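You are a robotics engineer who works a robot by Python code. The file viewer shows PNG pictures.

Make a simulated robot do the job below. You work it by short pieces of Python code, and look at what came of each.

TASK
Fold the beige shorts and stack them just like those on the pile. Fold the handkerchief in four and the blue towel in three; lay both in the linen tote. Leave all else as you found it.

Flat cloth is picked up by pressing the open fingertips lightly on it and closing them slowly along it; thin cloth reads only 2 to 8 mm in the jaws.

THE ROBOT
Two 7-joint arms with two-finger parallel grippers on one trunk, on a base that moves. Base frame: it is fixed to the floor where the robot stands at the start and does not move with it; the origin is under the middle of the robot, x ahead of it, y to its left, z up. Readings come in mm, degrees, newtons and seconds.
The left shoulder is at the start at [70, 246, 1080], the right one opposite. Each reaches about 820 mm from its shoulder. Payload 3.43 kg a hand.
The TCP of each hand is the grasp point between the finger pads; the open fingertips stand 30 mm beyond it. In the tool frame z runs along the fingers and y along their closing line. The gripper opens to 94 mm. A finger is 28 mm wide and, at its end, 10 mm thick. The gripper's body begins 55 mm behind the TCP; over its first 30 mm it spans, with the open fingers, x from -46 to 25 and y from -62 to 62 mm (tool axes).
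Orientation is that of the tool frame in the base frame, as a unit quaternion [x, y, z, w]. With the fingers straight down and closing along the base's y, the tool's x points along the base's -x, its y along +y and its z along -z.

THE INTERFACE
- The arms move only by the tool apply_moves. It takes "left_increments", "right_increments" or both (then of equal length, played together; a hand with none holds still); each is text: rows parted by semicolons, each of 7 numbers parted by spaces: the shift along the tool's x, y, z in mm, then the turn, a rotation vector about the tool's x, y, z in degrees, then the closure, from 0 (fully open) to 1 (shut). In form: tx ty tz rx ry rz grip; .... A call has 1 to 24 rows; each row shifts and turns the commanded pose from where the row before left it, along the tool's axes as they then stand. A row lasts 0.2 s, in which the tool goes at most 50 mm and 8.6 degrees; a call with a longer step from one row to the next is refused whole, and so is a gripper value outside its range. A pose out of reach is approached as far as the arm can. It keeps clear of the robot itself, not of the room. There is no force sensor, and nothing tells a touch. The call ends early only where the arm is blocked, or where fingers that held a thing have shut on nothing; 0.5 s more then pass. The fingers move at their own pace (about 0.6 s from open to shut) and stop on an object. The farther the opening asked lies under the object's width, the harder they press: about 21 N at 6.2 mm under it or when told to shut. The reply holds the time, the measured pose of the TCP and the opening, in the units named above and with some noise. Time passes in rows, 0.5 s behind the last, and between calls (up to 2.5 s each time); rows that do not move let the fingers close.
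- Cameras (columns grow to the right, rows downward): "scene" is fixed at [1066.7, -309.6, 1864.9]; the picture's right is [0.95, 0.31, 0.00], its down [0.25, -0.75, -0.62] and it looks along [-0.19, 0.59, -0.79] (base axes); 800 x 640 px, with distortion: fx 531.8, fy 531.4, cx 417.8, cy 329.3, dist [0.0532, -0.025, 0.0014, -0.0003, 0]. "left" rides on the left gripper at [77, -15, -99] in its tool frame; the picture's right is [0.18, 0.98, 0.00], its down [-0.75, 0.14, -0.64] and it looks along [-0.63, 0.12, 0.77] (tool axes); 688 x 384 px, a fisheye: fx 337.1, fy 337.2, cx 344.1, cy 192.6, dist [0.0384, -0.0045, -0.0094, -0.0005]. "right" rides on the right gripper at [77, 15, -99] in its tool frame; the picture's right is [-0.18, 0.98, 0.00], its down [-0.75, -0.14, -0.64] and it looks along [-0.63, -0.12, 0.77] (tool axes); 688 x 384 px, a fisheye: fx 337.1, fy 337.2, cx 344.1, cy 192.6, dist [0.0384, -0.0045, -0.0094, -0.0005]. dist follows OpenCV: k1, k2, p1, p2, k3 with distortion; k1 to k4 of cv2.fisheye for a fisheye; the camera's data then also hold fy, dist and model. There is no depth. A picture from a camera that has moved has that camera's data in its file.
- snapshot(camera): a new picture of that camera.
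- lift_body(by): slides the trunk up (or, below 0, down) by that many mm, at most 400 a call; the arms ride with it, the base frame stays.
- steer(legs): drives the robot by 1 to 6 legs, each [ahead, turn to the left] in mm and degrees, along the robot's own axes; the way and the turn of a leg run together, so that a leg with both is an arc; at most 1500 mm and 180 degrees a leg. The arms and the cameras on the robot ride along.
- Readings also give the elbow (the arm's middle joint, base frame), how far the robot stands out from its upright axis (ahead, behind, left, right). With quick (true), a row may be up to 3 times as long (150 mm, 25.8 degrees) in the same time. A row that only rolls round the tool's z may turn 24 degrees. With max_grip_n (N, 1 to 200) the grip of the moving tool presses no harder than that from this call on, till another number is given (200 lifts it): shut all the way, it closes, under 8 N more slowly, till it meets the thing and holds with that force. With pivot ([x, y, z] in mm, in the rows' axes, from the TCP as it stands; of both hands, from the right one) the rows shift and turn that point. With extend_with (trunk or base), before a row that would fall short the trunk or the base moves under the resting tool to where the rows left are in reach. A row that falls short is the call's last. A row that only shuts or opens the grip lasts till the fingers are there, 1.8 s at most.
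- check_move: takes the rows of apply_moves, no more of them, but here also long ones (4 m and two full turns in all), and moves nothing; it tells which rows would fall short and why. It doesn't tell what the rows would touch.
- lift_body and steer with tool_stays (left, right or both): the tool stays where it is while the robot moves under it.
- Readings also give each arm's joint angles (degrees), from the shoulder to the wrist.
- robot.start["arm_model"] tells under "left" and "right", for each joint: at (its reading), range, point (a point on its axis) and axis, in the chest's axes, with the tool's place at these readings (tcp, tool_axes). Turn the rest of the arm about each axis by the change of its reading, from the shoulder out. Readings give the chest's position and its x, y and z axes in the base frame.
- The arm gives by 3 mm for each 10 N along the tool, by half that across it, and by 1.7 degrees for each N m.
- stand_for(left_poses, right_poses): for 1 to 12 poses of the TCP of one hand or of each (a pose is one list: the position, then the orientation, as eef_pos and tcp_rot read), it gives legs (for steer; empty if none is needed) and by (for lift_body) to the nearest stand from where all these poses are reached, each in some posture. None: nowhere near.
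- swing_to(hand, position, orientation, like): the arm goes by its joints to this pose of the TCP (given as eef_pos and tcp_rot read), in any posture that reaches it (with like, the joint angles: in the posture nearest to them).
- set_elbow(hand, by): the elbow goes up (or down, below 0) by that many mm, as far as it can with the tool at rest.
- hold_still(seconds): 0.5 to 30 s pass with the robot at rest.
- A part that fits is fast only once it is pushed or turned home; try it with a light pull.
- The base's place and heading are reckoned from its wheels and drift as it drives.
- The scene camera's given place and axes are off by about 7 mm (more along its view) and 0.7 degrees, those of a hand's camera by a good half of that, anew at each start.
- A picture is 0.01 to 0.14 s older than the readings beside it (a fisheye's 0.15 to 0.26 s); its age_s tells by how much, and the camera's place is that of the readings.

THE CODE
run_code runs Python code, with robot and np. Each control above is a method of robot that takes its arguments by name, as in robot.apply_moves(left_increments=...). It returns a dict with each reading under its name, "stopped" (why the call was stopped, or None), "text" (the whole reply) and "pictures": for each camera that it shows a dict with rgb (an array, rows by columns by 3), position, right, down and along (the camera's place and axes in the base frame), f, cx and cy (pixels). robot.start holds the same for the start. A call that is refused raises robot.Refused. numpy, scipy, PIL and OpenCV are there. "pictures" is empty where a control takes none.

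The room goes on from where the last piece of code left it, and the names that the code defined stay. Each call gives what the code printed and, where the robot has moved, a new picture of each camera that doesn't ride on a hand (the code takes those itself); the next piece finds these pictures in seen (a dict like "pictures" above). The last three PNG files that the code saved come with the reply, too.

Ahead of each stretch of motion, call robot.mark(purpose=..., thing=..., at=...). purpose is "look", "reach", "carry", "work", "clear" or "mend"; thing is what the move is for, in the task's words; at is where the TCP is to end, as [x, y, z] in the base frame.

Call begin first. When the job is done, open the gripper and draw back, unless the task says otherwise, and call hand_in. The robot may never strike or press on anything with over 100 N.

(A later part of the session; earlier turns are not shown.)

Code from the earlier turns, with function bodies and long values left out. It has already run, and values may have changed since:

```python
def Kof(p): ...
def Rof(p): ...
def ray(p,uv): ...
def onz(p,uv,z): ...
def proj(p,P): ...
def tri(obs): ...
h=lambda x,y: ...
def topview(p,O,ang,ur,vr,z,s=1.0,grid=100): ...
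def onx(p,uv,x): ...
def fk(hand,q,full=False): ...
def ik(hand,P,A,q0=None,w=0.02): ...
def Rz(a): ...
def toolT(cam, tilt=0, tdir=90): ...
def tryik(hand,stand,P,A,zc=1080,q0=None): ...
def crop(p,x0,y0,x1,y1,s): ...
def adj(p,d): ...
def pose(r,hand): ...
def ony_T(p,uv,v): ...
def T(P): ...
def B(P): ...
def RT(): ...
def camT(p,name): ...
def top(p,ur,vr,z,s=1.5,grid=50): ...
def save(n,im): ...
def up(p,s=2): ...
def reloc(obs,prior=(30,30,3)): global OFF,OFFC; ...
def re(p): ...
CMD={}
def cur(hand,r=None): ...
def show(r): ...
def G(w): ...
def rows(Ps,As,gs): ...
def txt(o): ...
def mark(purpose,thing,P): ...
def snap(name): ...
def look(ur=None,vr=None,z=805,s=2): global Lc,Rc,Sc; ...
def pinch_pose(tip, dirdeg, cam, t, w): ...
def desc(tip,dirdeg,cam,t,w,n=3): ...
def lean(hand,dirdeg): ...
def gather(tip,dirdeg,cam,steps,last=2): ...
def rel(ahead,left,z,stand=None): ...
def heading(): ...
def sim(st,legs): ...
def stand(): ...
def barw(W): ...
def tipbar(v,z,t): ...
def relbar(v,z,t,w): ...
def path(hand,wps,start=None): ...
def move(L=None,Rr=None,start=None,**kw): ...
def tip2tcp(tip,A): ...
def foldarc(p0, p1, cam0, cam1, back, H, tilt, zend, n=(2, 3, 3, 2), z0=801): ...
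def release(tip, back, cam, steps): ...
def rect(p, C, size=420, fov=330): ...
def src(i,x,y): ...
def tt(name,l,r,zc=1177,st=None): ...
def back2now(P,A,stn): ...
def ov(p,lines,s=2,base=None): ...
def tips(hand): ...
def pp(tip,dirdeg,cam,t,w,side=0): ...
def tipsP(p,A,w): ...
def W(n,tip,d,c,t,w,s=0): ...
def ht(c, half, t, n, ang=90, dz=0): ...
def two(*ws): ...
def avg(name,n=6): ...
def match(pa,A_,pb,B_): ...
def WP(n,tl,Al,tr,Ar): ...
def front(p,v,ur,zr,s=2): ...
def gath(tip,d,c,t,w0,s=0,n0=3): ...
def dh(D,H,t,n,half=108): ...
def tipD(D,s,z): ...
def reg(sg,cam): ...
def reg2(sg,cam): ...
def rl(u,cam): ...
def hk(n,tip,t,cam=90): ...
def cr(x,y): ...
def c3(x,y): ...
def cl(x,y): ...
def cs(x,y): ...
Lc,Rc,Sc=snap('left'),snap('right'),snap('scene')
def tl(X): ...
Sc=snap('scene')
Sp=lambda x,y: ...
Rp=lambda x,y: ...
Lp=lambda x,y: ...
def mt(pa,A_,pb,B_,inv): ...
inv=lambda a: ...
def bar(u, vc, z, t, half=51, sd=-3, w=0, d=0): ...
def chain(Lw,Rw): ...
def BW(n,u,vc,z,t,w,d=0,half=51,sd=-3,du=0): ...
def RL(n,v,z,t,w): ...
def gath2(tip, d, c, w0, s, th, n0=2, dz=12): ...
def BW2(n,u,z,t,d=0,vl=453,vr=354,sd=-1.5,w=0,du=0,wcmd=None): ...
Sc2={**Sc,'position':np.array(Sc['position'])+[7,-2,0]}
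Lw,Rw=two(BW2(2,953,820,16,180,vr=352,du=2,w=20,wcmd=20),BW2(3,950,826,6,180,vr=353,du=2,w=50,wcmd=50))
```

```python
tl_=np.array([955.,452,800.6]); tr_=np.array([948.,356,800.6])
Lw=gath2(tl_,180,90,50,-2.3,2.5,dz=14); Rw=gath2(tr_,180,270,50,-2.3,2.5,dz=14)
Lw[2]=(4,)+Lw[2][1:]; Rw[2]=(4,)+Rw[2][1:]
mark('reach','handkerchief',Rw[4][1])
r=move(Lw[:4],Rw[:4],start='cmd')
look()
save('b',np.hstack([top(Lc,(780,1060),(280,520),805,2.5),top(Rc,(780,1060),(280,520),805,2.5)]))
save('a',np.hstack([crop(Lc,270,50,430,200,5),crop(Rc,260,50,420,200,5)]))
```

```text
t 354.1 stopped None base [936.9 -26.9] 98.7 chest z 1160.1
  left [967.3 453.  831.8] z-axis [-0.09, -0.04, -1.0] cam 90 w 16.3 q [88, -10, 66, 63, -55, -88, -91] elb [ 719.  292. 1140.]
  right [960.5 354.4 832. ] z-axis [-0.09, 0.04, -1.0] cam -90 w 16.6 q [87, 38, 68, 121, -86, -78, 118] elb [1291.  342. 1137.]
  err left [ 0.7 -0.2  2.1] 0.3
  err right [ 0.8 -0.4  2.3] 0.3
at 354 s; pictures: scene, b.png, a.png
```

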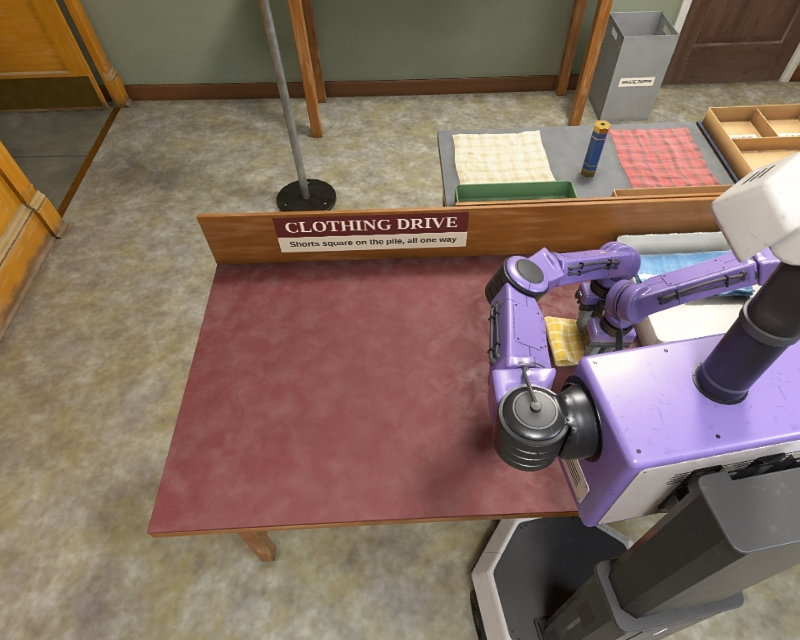

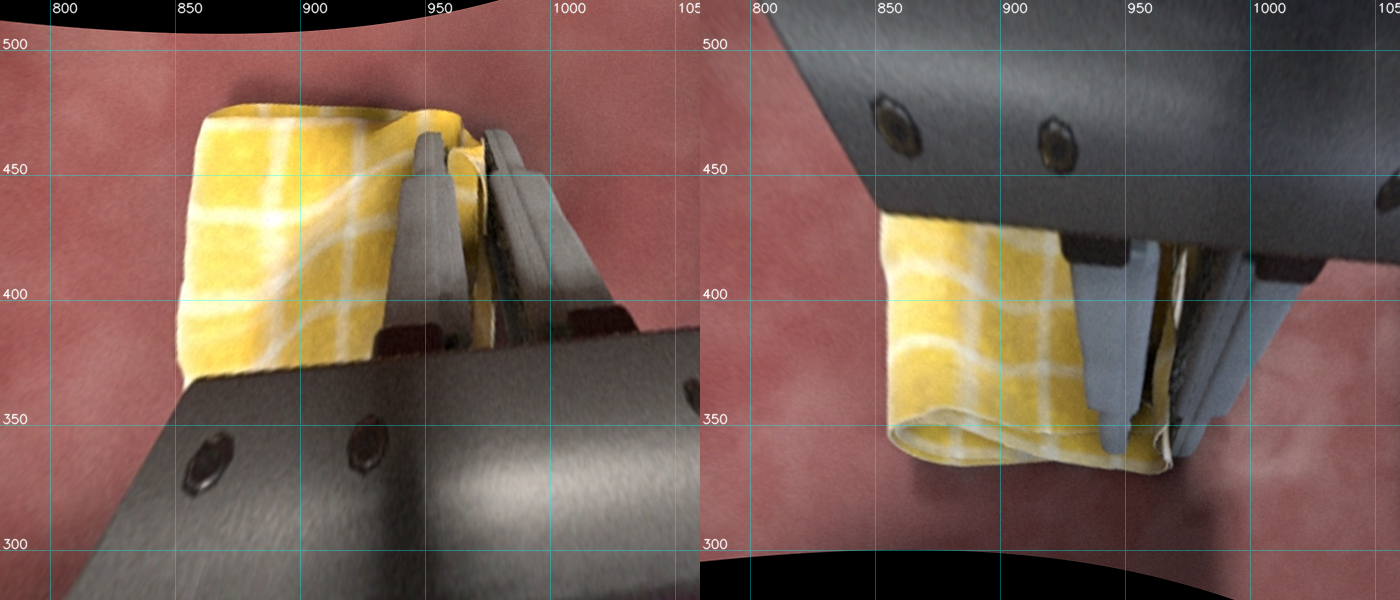

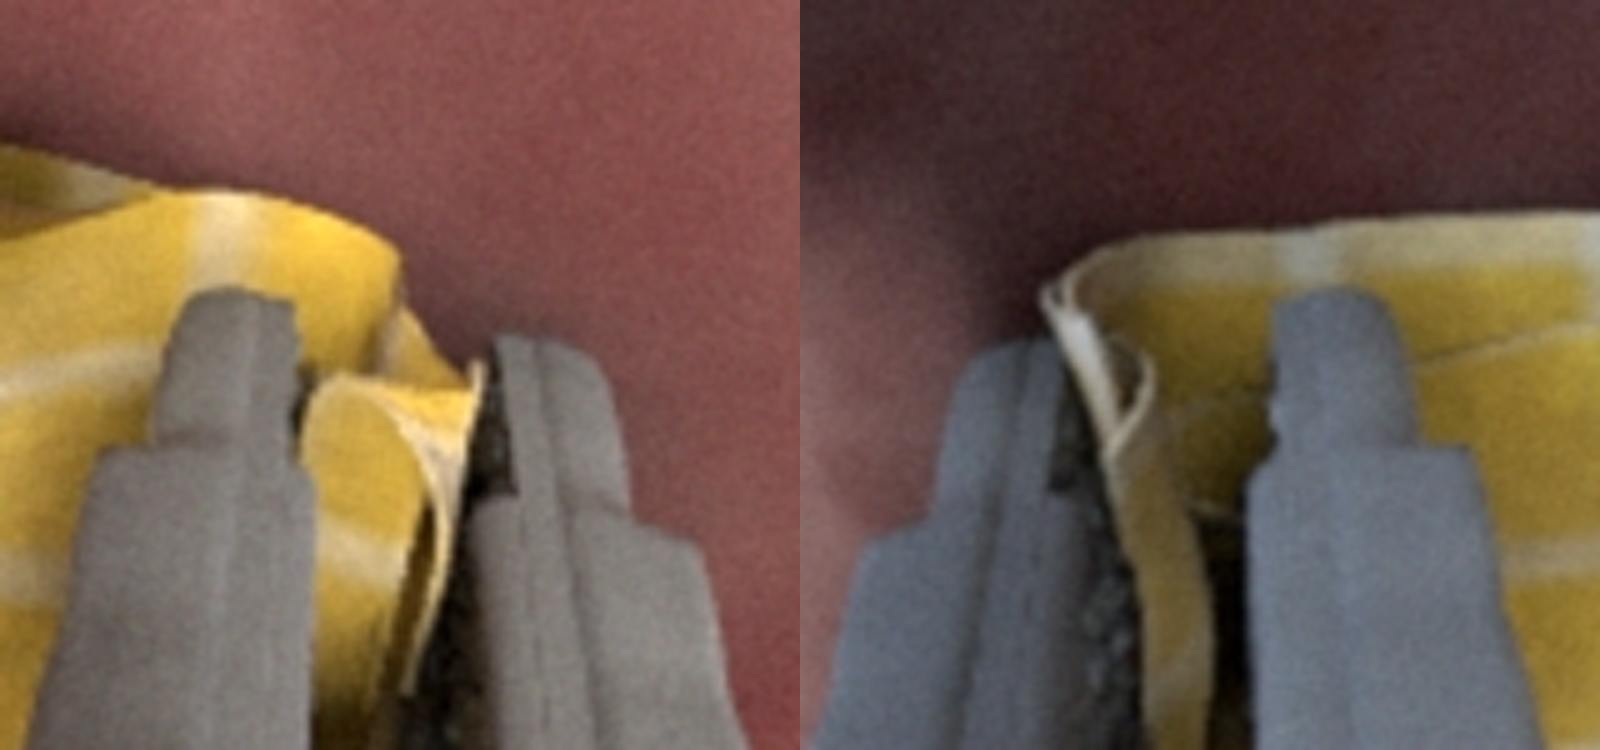

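```python
r=move(Lw[4:],Rw[4:],start='cmd')
def BW3(n,u,z,t,d=180,vc=404,half=48,sd=-2.3,du=3.5,w=0,wcmd=None): return BW2(n,u,z,t,d,vc+half,vc-half,sd,w,du,wcmd)
if r['stopped'] is None:
    Lw,Rw=two(BW3(2,951,822,6),BW3(3,940,865,4))
    mark('carry','handkerchief',Rw[-1][1])
    r=move(Lw,Rw,start='cmd')
look()
save('b',np.hstack([crop(Lc,220,0,440,220,4),crop(Rc,250,0,470,220,4)]))
```

```text
t 355.9 stopped None base [936.9 -26.9] 98.7 chest z 1160.1
  left [961.3 453.3 832. ] z-axis [-0.1, -0.04, -0.99] cam 90 w 10.1 q [89, -9, 66, 64, -55, -88, -91] elb [ 716.  292. 1141.]
  right [954.2 354.5 832.8] z-axis [-0.1, 0.04, -0.99] cam -90 w 6.0 q [87, 38, 68, 120, -86, -77, 118] elb [1289.  343. 1137.]
  err left [0.2 0.1 1.9] 0.2
  err right [ 0.1 -0.3  2.7] 0.1
t 357.5 stopped None base [936.9 -26.9] 98.7 chest z 1164.9
  left [945.4 453.2 894.7] z-axis [-0.07, -0.04, -1.0] cam 90 w 9.1 q [96, -3, 69, 73, -51, -91, -89] elb [ 684.  294. 1183.]
  right [938.5 354.9 894.5] z-axis [-0.07, 0.04, -1.0] cam -90 w 5.3 q [94, 35, 72, 122, -74, -84, 121] elb [1274.  350. 1175.]
  err left [-0.1 -0.  -0.2] 0.3
  err right [-0.1  0.1 -0.4] 0.1
at 358 s; pictures: scene, a.png, b.png
```

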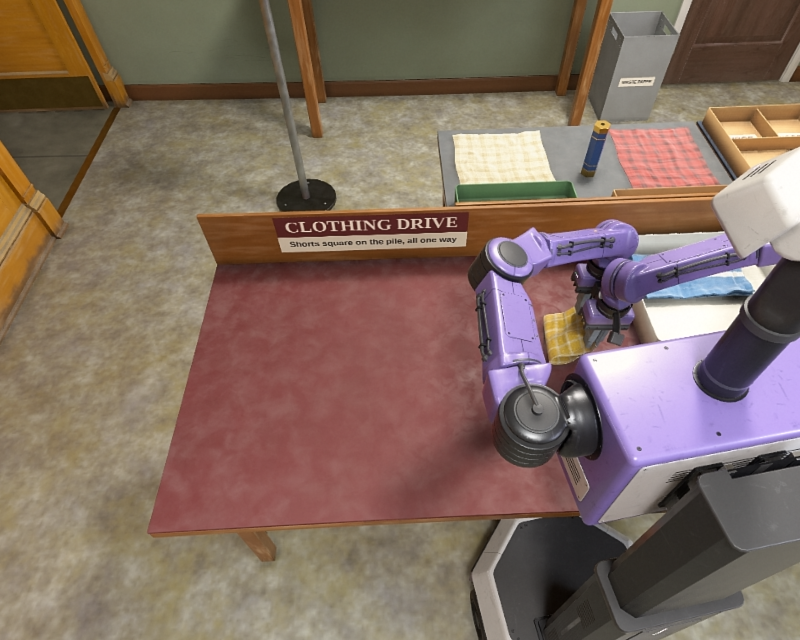

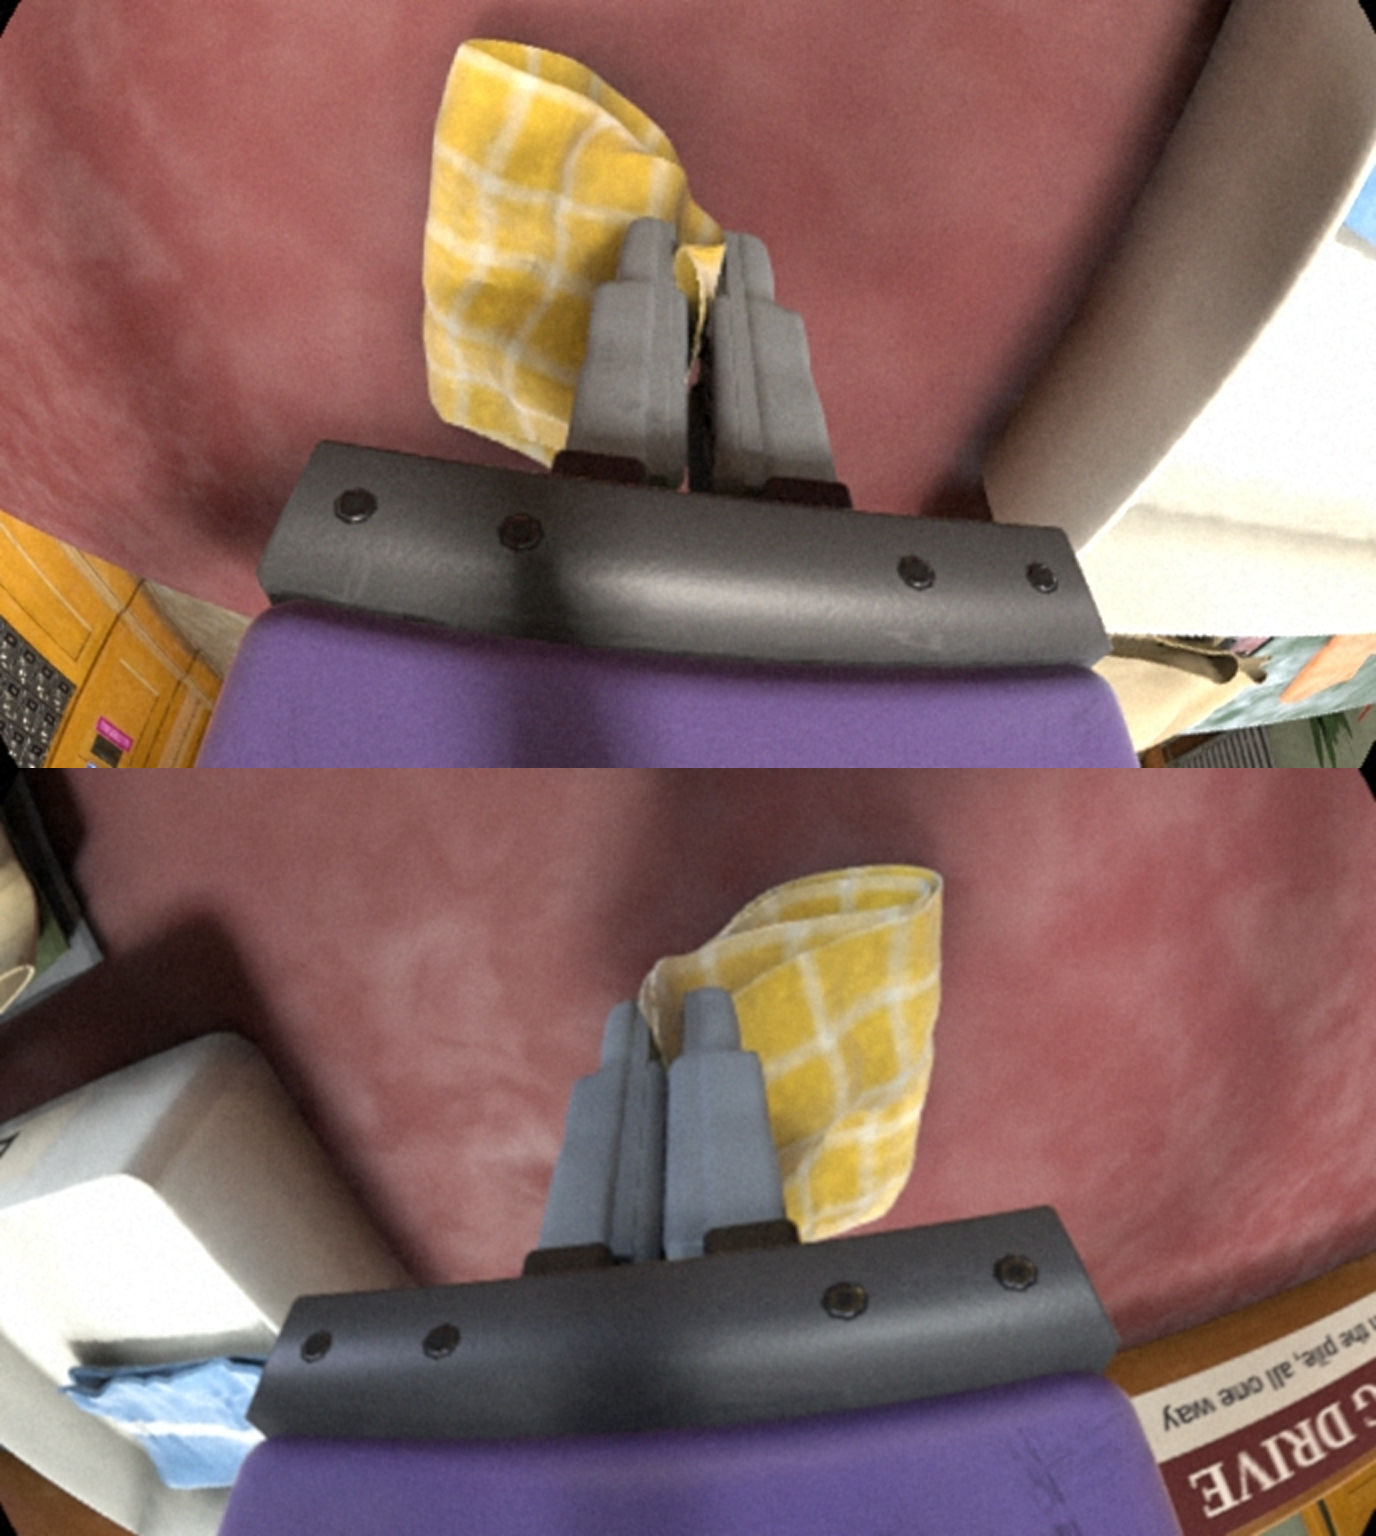

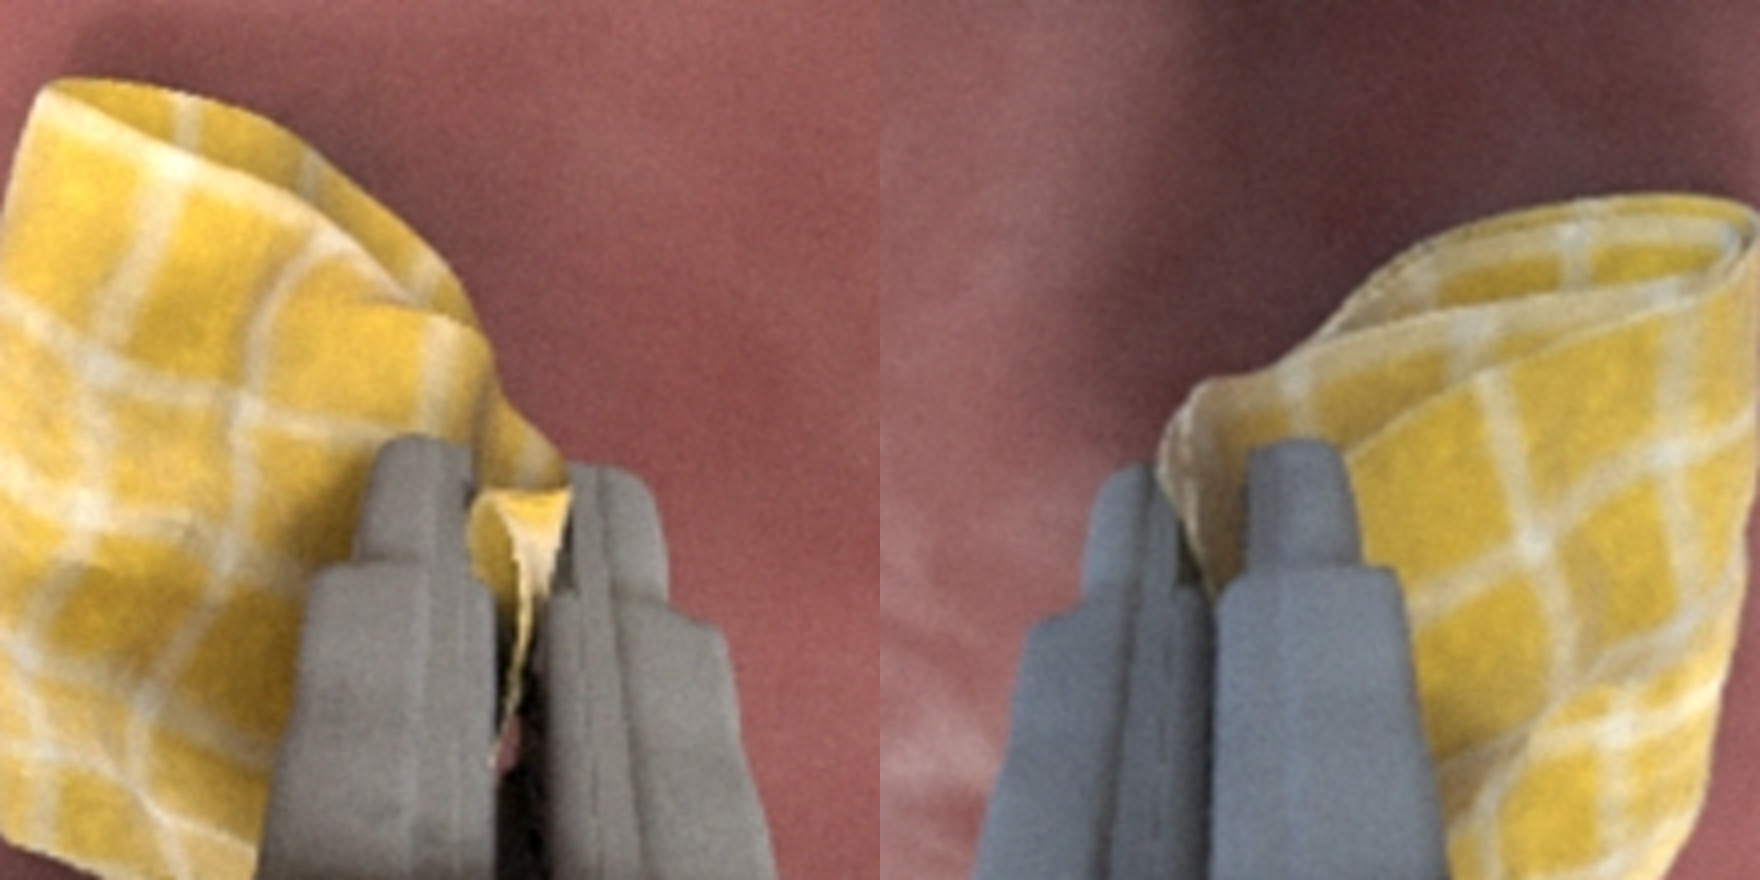

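```python
stn=stand(); print(stn)
for legs in ([[0,-30]],[[-12,-31]],[[-60,-12],[60,-19]]): sim(stn,legs)
def TW(n,u,z,t,vc=430,w=0,wcmd=None,du=0,d=0): return BW3(n,u,z,t,d,vc,48,-2.3,du,w,wcmd)
def tA(wp): return (wp[1]+30*wp[2][:,2],wp[2])
for st in[(937,-27,68.7),(935,-39,67.7),(955,-29,67.7)]:
  print(st); QQ={'left':np.array([96,-3,69,73,-51,-91,-89.]),'right':np.array([94,35,72,122,-74,-84,121.])}
  for nm,b in(('over',TW(1,1260,1020,12)),('touch',TW(1,1290,915,20)),('mid',TW(1,1245,855,20)),('end',TW(1,1200,815,14)),('open',TW(1,1200,825,5,w=40))):
    tt(nm,tA(b[0]),tA(b[1]),1165,st)
```

```text
(np.float64(936.8701944652514), np.float64(-26.869883859766198), np.float64(98.67344142997051))
end [936.9 -26.9  68.7] column max v -38 nearest leg 514
end [935.5 -38.6  67.7] column max v -46 nearest leg 514
end [952.9 -28.5  67.7] column max v -36 nearest leg 500
(937, -27, 68.7)
over       l [102, -10, 79, 42, -37, -96, -80] e0.0 el[906, 355, 1220]  r [109, 38, 79, 104, -47, -116, 81] e0.0 el[1422, 110, 1240]
touch      l [92, -10, 76, 43, -48, -74, -90] e0.0 el[907, 361, 1166]  r [99, 38, 73, 105, -67, -109, 82] e0.0 el[1424, 121, 1194]
mid        l [89, 1, 71, 58, -55, -64, -89] e0.0 el[862, 388, 1151]  r [92, 30, 71, 103, -73, -105, 87] e0.0 el[1400, 152, 1166]
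end        l [88, 4, 67, 62, -57, -65, -87] e0.0 el[846, 395, 1145]  r [86, 26, 72, 100, -77, -98, 86] e0.0 el[1386, 164, 1138]
open       l [90, 1, 65, 59, -51, -76, -83] e0.0 el[860, 389, 1155]  r [85, 29, 76, 101, -75, -93, 81] e0.0 el[1397, 152, 1133]
(935, -39, 67.7)
over       l [102, -10, 80, 38, -37, -97, -81] e0.0 el[911, 344, 1217]  r [108, 35, 80, 100, -48, -116, 79] e0.0 el[1413, 103, 1238]
touch      l [91, -10, 76, 40, -48, -76, -91] e0.0 el[911, 350, 1163]  r [98, 34, 74, 101, -67, -109, 79] e0.0 el[1416, 113, 1192]
mid        l [88, 1, 72, 56, -55, -65, -91] e0.0 el[864, 379, 1147]  r [92, 27, 72, 99, -73, -104, 84] e0.0 el[1391, 142, 1163]
end        l [87, 5, 68, 60, -56, -66, -88] e0.0 el[847, 386, 1141]  r [86, 23, 73, 96, -77, -98, 84] e0.0 el[1376, 153, 1137]
open       l [90, 2, 66, 57, -51, -77, -84] e0.0 el[862, 380, 1151]  r [84, 27, 77, 97, -75, -93, 79] e0.0 el[1388, 142, 1130]
(955, -29, 67.7)
over       l [104, -2, 78, 52, -38, -94, -78] e0.0 el[898, 373, 1230]  r [109, 34, 80, 103, -46, -115, 83] e0.0 el[1430, 116, 1243]
touch      l [93, -2, 75, 53, -51, -72, -87] e0.0 el[901, 380, 1173]  r [99, 33, 73, 104, -66, -109, 83] e0.0 el[1431, 128, 1196]
mid        l [90, 7, 71, 65, -58, -63, -87] e0.0 el[859, 400, 1155]  r [92, 25, 71, 101, -72, -105, 88] e0.0 el[1405, 158, 1167]
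end        l [89, 10, 67, 69, -59, -64, -85] e0.0 el[844, 405, 1149]  r [86, 22, 72, 98, -76, -98, 87] e0.0 el[1390, 169, 1138]
open       l [92, 6, 65, 66, -53, -75, -81] e0.0 el[859, 400, 1161]  r [85, 25, 76, 99, -75, -93, 82] e0.0 el[1402, 158, 1132]
at 358 s; pictures: none, as the robot has not moved
```

```python
legs=[[-8,-31]]; s1=sim(stn,legs); s0=np.array(stn)
def pre(wp,n):
    Rr_=Rz(s0[2]-s1[2]); P=Rr_@(wp[1]-[s1[0],s1[1],0])+[s0[0],s0[1],0]; return (n,P,Rr_@wp[2],None)
b=TW(1,1250,1022,10,du=2)
m=BW3(4,925,935,0,vc=410,du=3)
Lw,Rw=two(m,(pre(b[0],7),pre(b[1],7)))
print(Lw[-1][1],Rw[-1][1])
mark('carry','handkerchief',Rw[-1][1])
r=move(Lw,Rw,start='cmd')
look()
Sc2={**Sc,'position':np.array(Sc['position'])+[7,-2,0]}
```

```text
end [935.9 -34.7  67.7] column max v -42 nearest leg 514
[ 938.6  573.8 1051.5] [ 985.9  487.3 1051.5]
t 361.1 stopped None base [936.9 -26.9] 98.7 chest z 1157.5
  left [ 937.7  574.3 1051.7] z-axis [0.17, 0.06, -0.98] cam 121 w 6.2 q [105, -9, 76, 40, -32, -99, -80] elb [ 717.  286. 1222.]
  right [ 986.2  488.2 1051.3] z-axis [0.13, 0.12, -0.98] cam -59 w 5.0 q [108, 34, 82, 100, -45, -116, 80] elb [1274.  340. 1232.]
  err left [-0.9  0.5  0.2] 0.1
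  err right [ 0.3  0.9 -0.2] 0.1
at 361 s; pictures: scene, a.png
```

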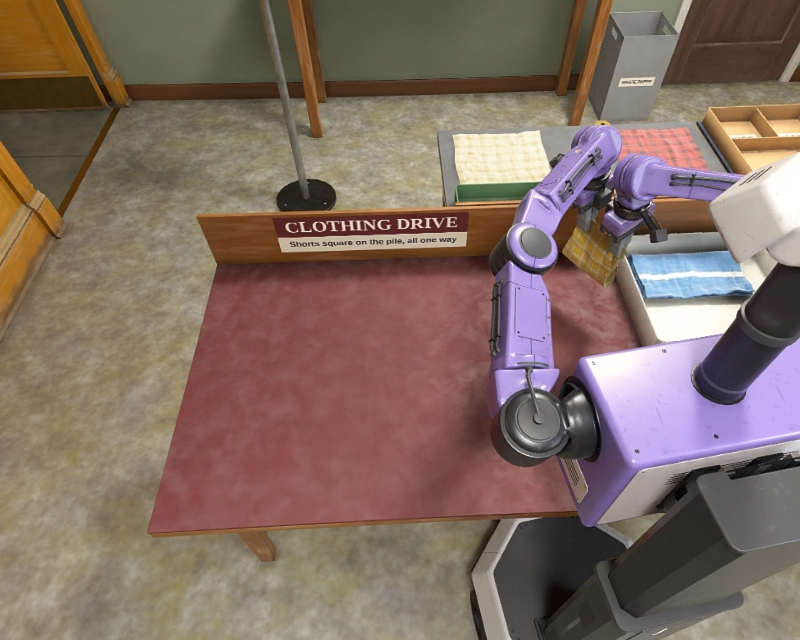

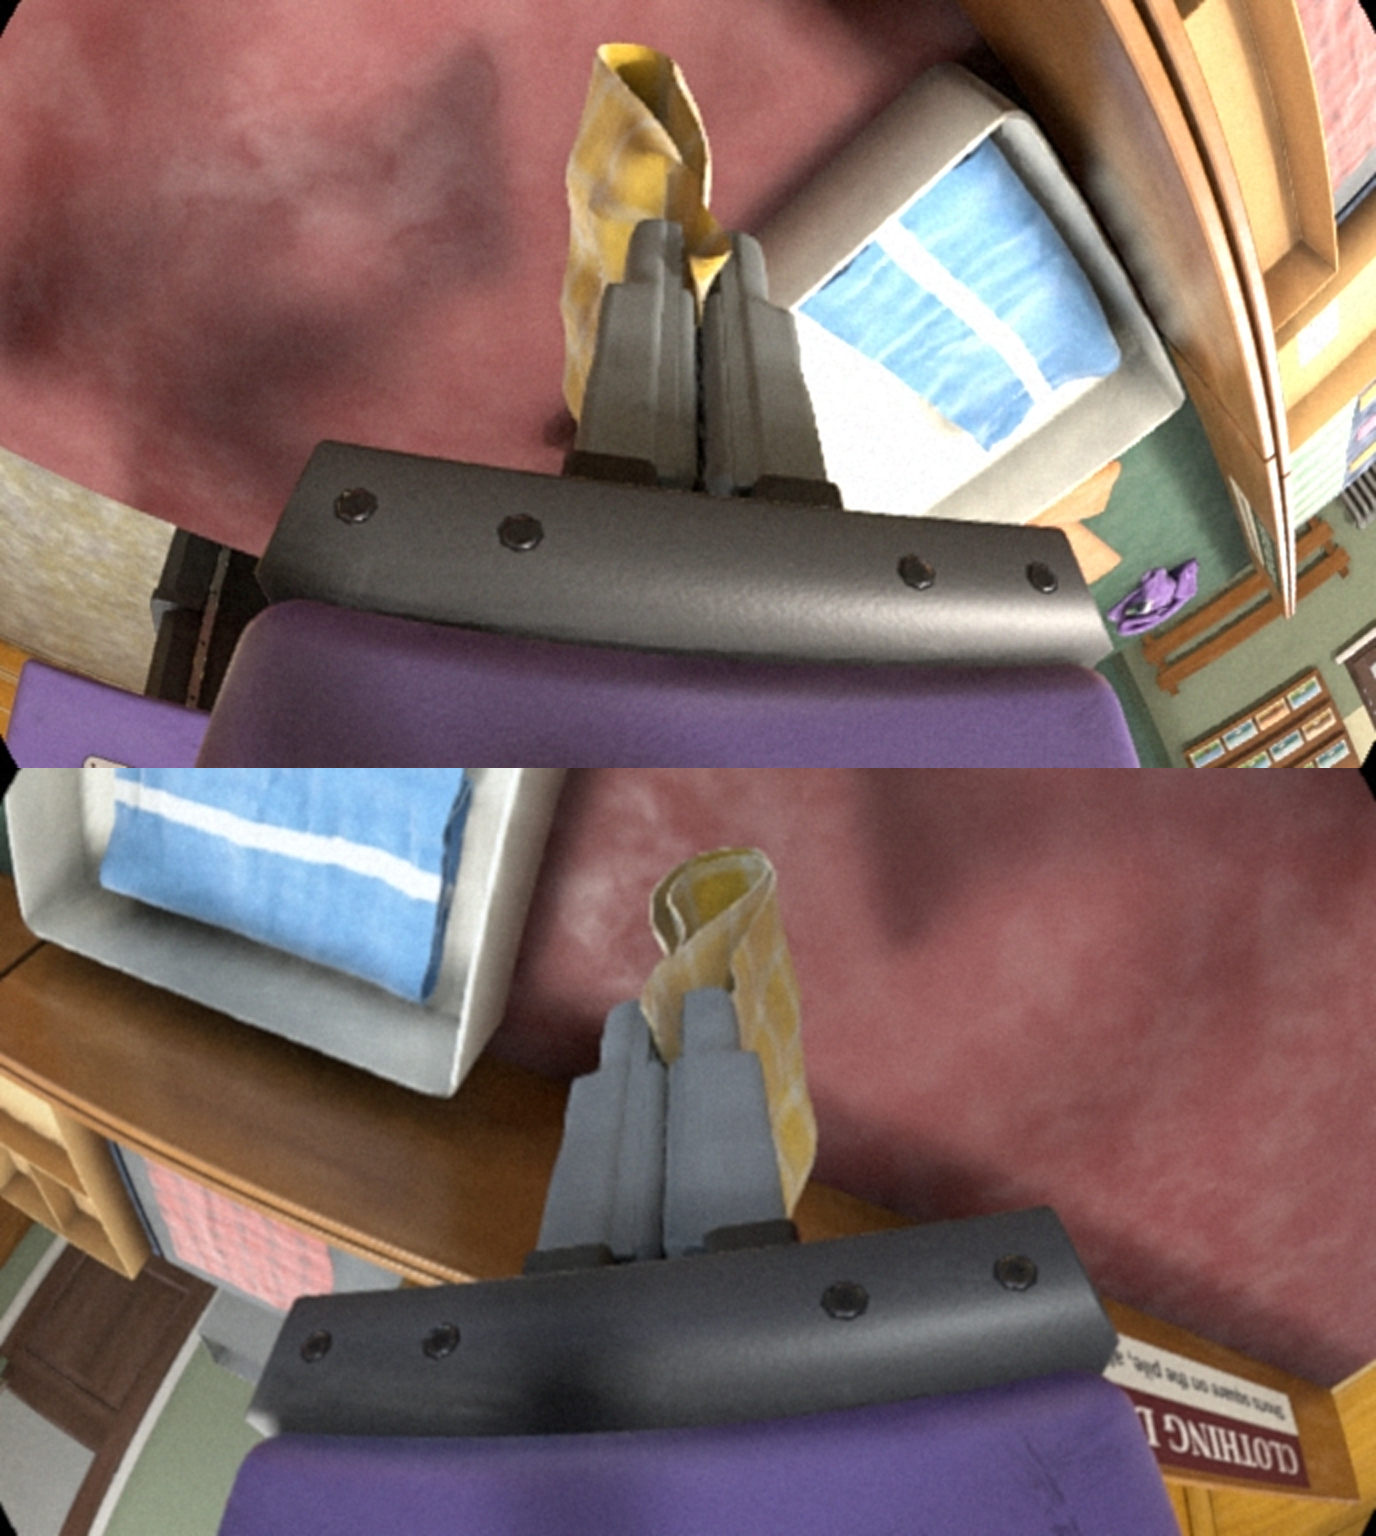

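```python
mark('carry','handkerchief',b[1][1])
r=robot.steer(legs=legs); show(r)
for hd in('left','right'): CMD[hd]=cur(hd)
look()
save('b',np.hstack([top(Lc,(1050,1500),(300,720),805,1.7),top(Rc,(1050,1500),(300,720),805,1.7)]))
```

```text
t 363.8 stopped None base [937.9 -36.9] 67.7 chest z 1157.4
  left [1246.4  481.8 1051.3] z-axis [0.18, -0.04, -0.98] cam 90 w 6.2 q [105, -9, 76, 41, -32, -98, -80] elb [ 908.  348. 1223.]
  right [1243.1  383.3 1051.1] z-axis [0.17, 0.04, -0.98] cam -90 w 5.0 q [108, 34, 82, 100, -45, -116, 81] elb [1414.  109. 1232.]
at 364 s; pictures: scene, a.png, b.png
```

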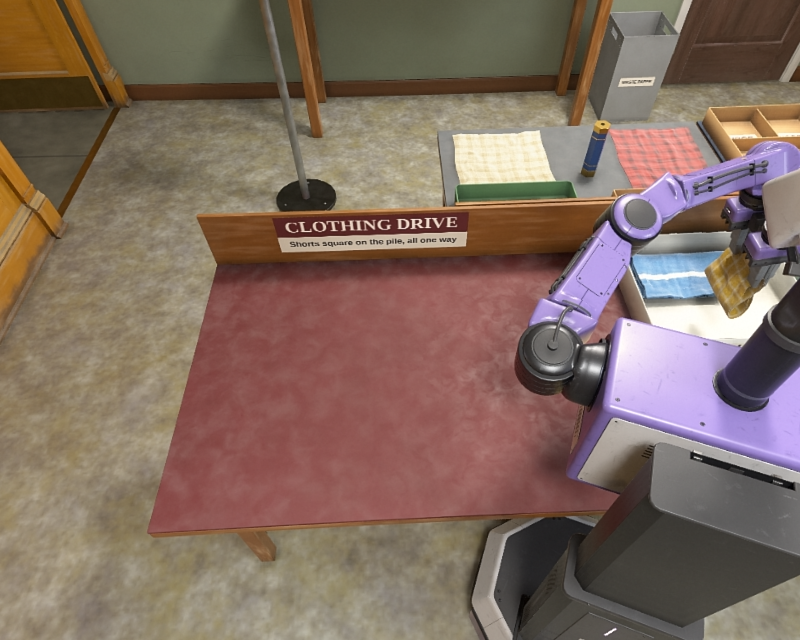

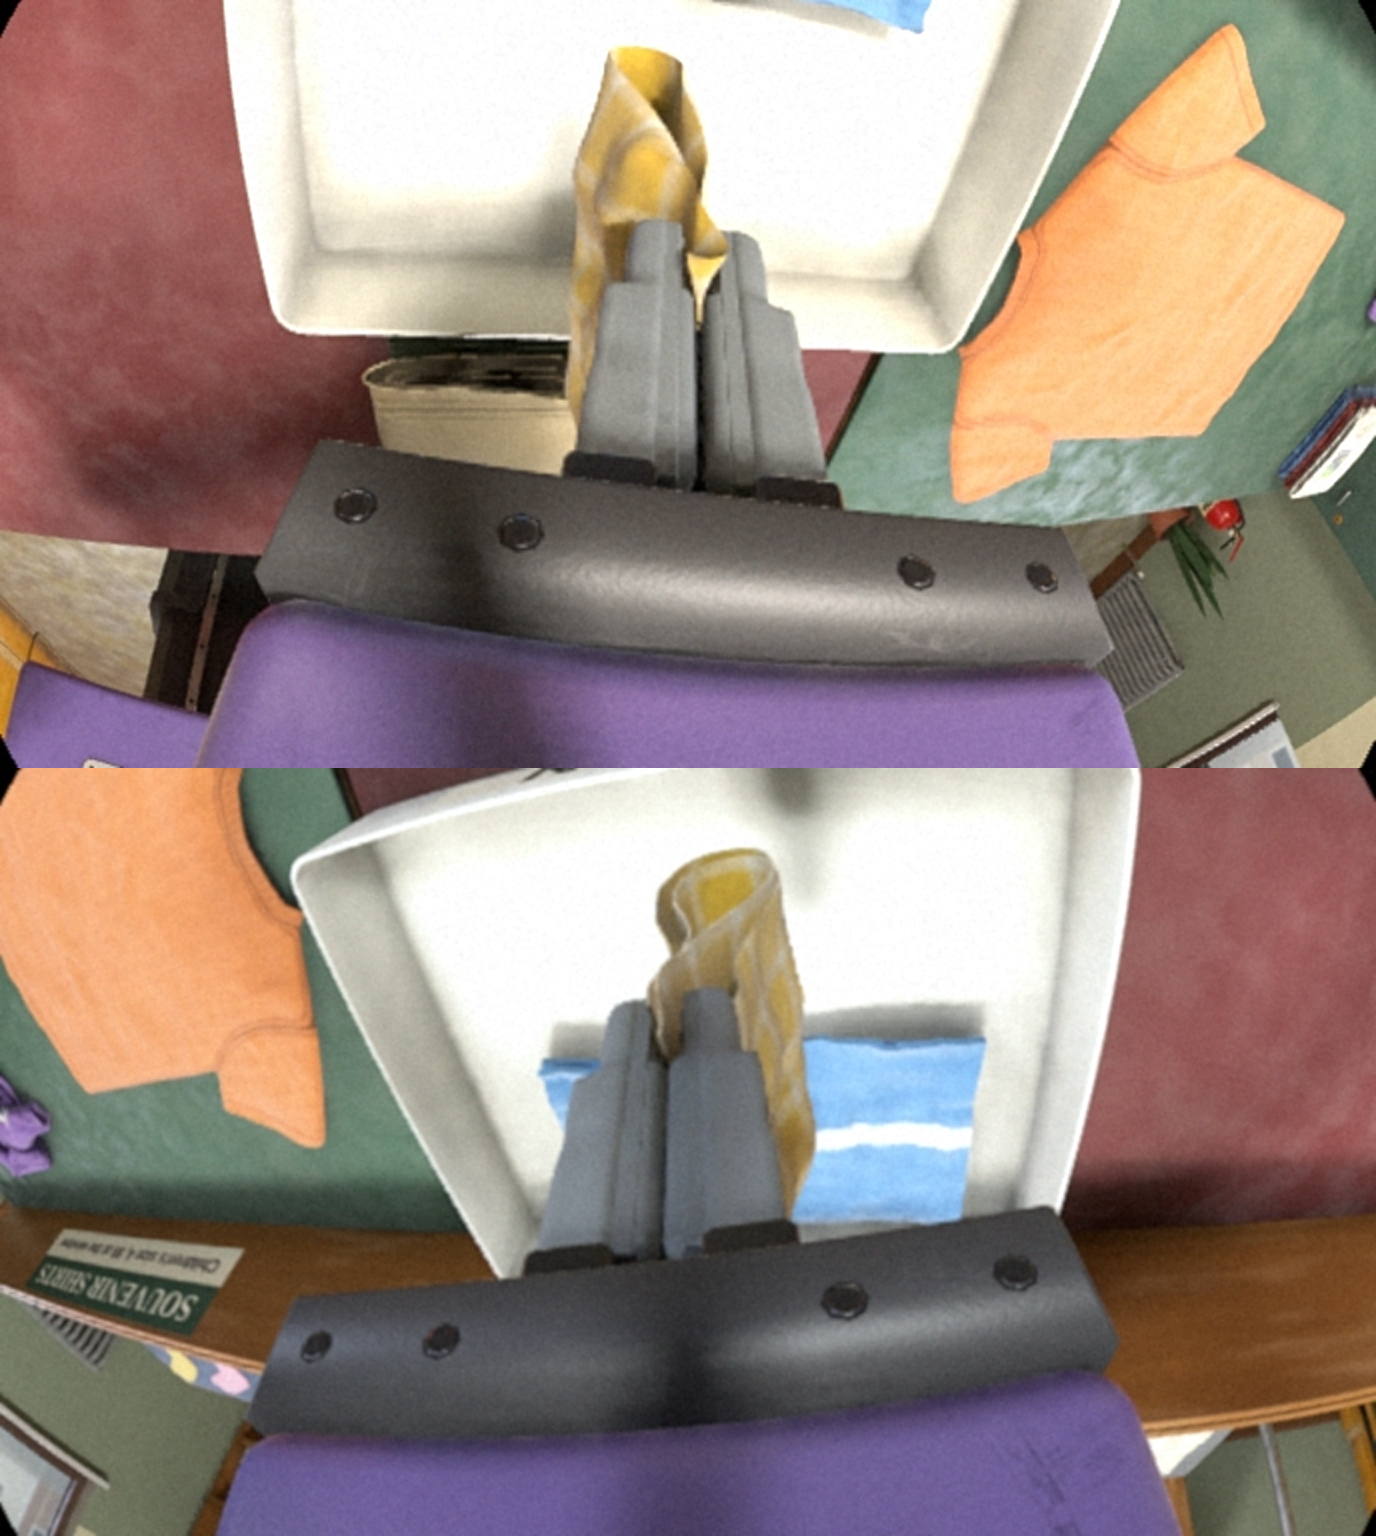

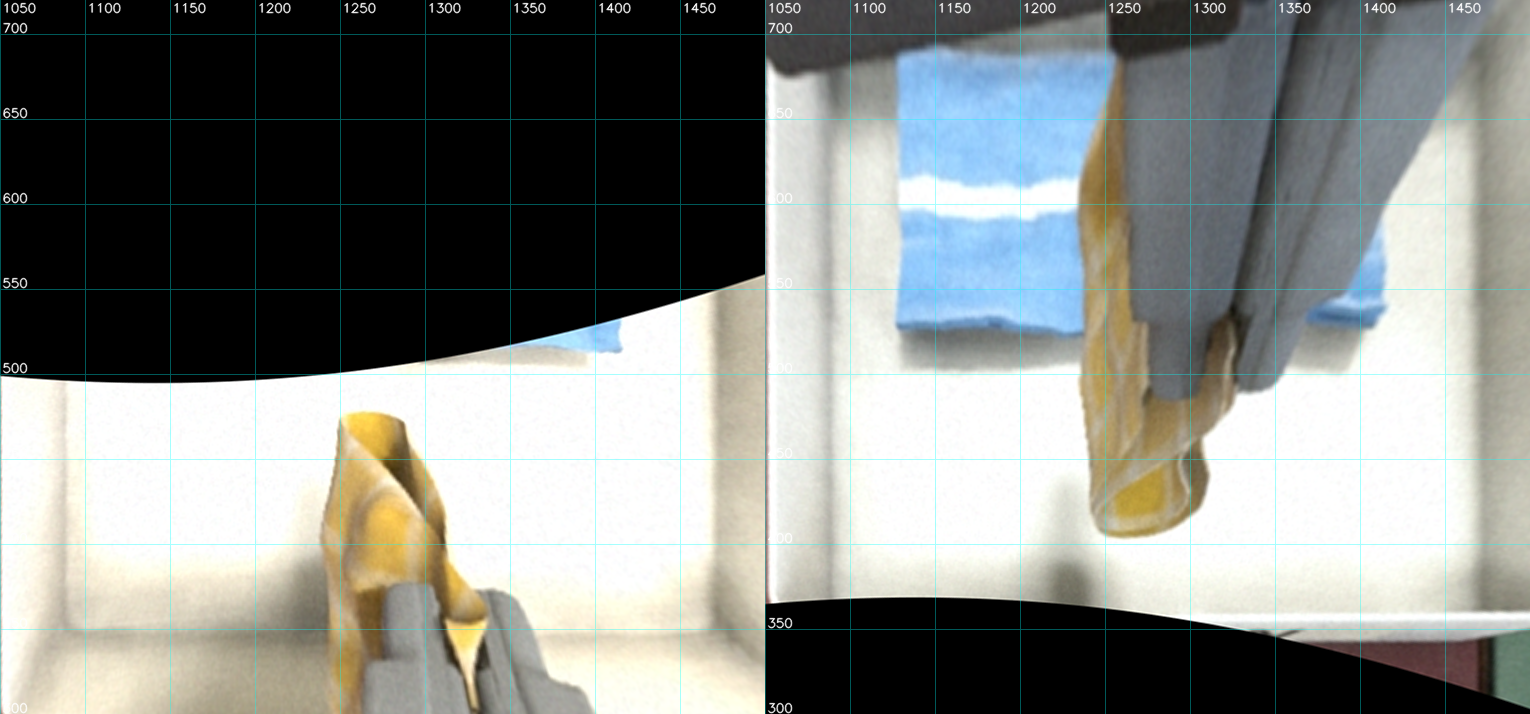

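```python
look()
print('near',tri([(Rc,(760/2,82/2)),(Lc,(574/2,420/2))]),'far',tri([(Lc,(612/2,48/2)),(Rc,(800/2,440/2))]))
print('rim',onz(Lc,[(272/2,300/2),(300/2,333/2),(500/2,336/2),(900/2,352/2),(230/2,60/2)],882),onz(Rc,[(1137/2,40/2),(1100/2,300/2),(298/2,95/2),(560/2,18/2)],882))
save('a',np.hstack([crop(Lc,260,0,420,240,5),crop(Rc,280,0,440,240,5)]))
```

```text
near (array([1235. ,  361. ,  951.1]), [1.9, 1.9]) far (array([1234.2,  513.8,  951. ]), [1.3, 1.3])
rim [[1088.6  369.1  882. ]
 [1099.6  348.7  882. ]
 [1203.3  348.9  882. ]
 [1429.4  347.2  882. ]
 [1088.   488.5  882. ]] [[1088.3  367.3  882. ]
 [1085.6  494.   882. ]
 [1458.8  346.5  882. ]
 [1315.2  344.2  882. ]]
at 364 s; pictures: a.png
```

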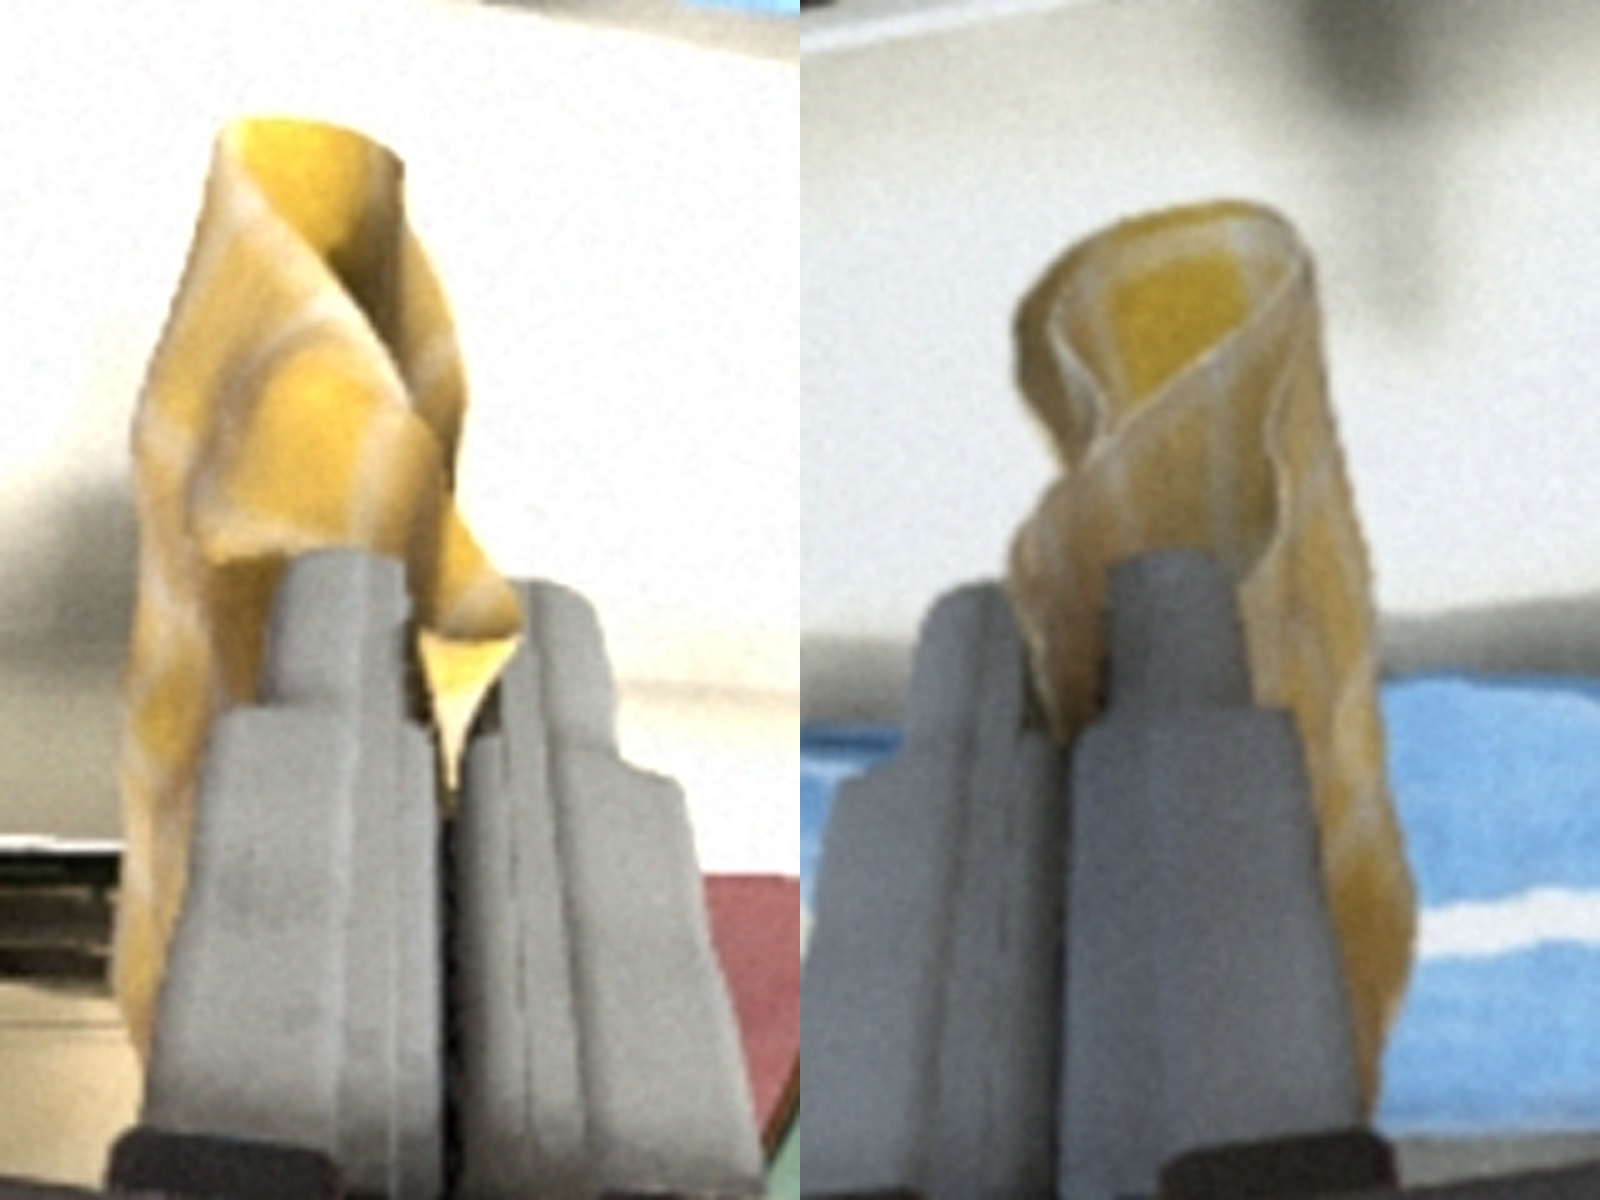

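```python
vc=431
ws=[TW(4,1290,960,19,vc,du=2),TW(3,1306,905,23,vc,du=2),TW(3,1268,866,23,vc,du=2),TW(3,1228,835,21,vc,du=1),TW(3,1202,817,17,vc,du=0)]
Lw,Rw=two(*ws)
# clearance of the right gripper's body to the rim
for wp in Rw[-2:]:
    P,A=wp[1],wp[2]; C=np.array([P+A@[x,y,-55] for x in(-46,25) for y in(-62,62)]); print(C.round())
mark('carry','handkerchief',Rw[-1][1])
r=move(Lw,Rw,start='cmd')
look()
save('b',np.hstack([top(Lc,(1080,1400),(310,580),810,2.4),top(Rc,(1080,1400),(310,580),810,2.4)]))
```

```text
[[1254.  426.  938.]
 [1138.  426.  894.]
 [1255.  355.  936.]
 [1139.  355.  891.]]
[[1236.  426.  918.]
 [1117.  426.  882.]
 [1237.  355.  915.]
 [1118.  355.  879.]]
t 368.1 stopped None base [937.9 -36.9] 67.7 chest z 1157.7
  left [1192.9  480.8  846.3] z-axis [0.29, -0.04, -0.96] cam 89 w 6.2 q [91, 7, 65, 65, -54, -60, -90] elb [ 839.  395. 1150.]
  right [1192.6  381.9  846. ] z-axis [0.29, 0.04, -0.96] cam -89 w 5.0 q [86, 22, 73, 96, -76, -102, 87] elb [1375.  161. 1132.]
  err left [-0.3  0.6  0.6] 0.1
  err right [-0.7  0.1  0.3] 0.1
at 368 s; pictures: scene, a.png, b.png
```

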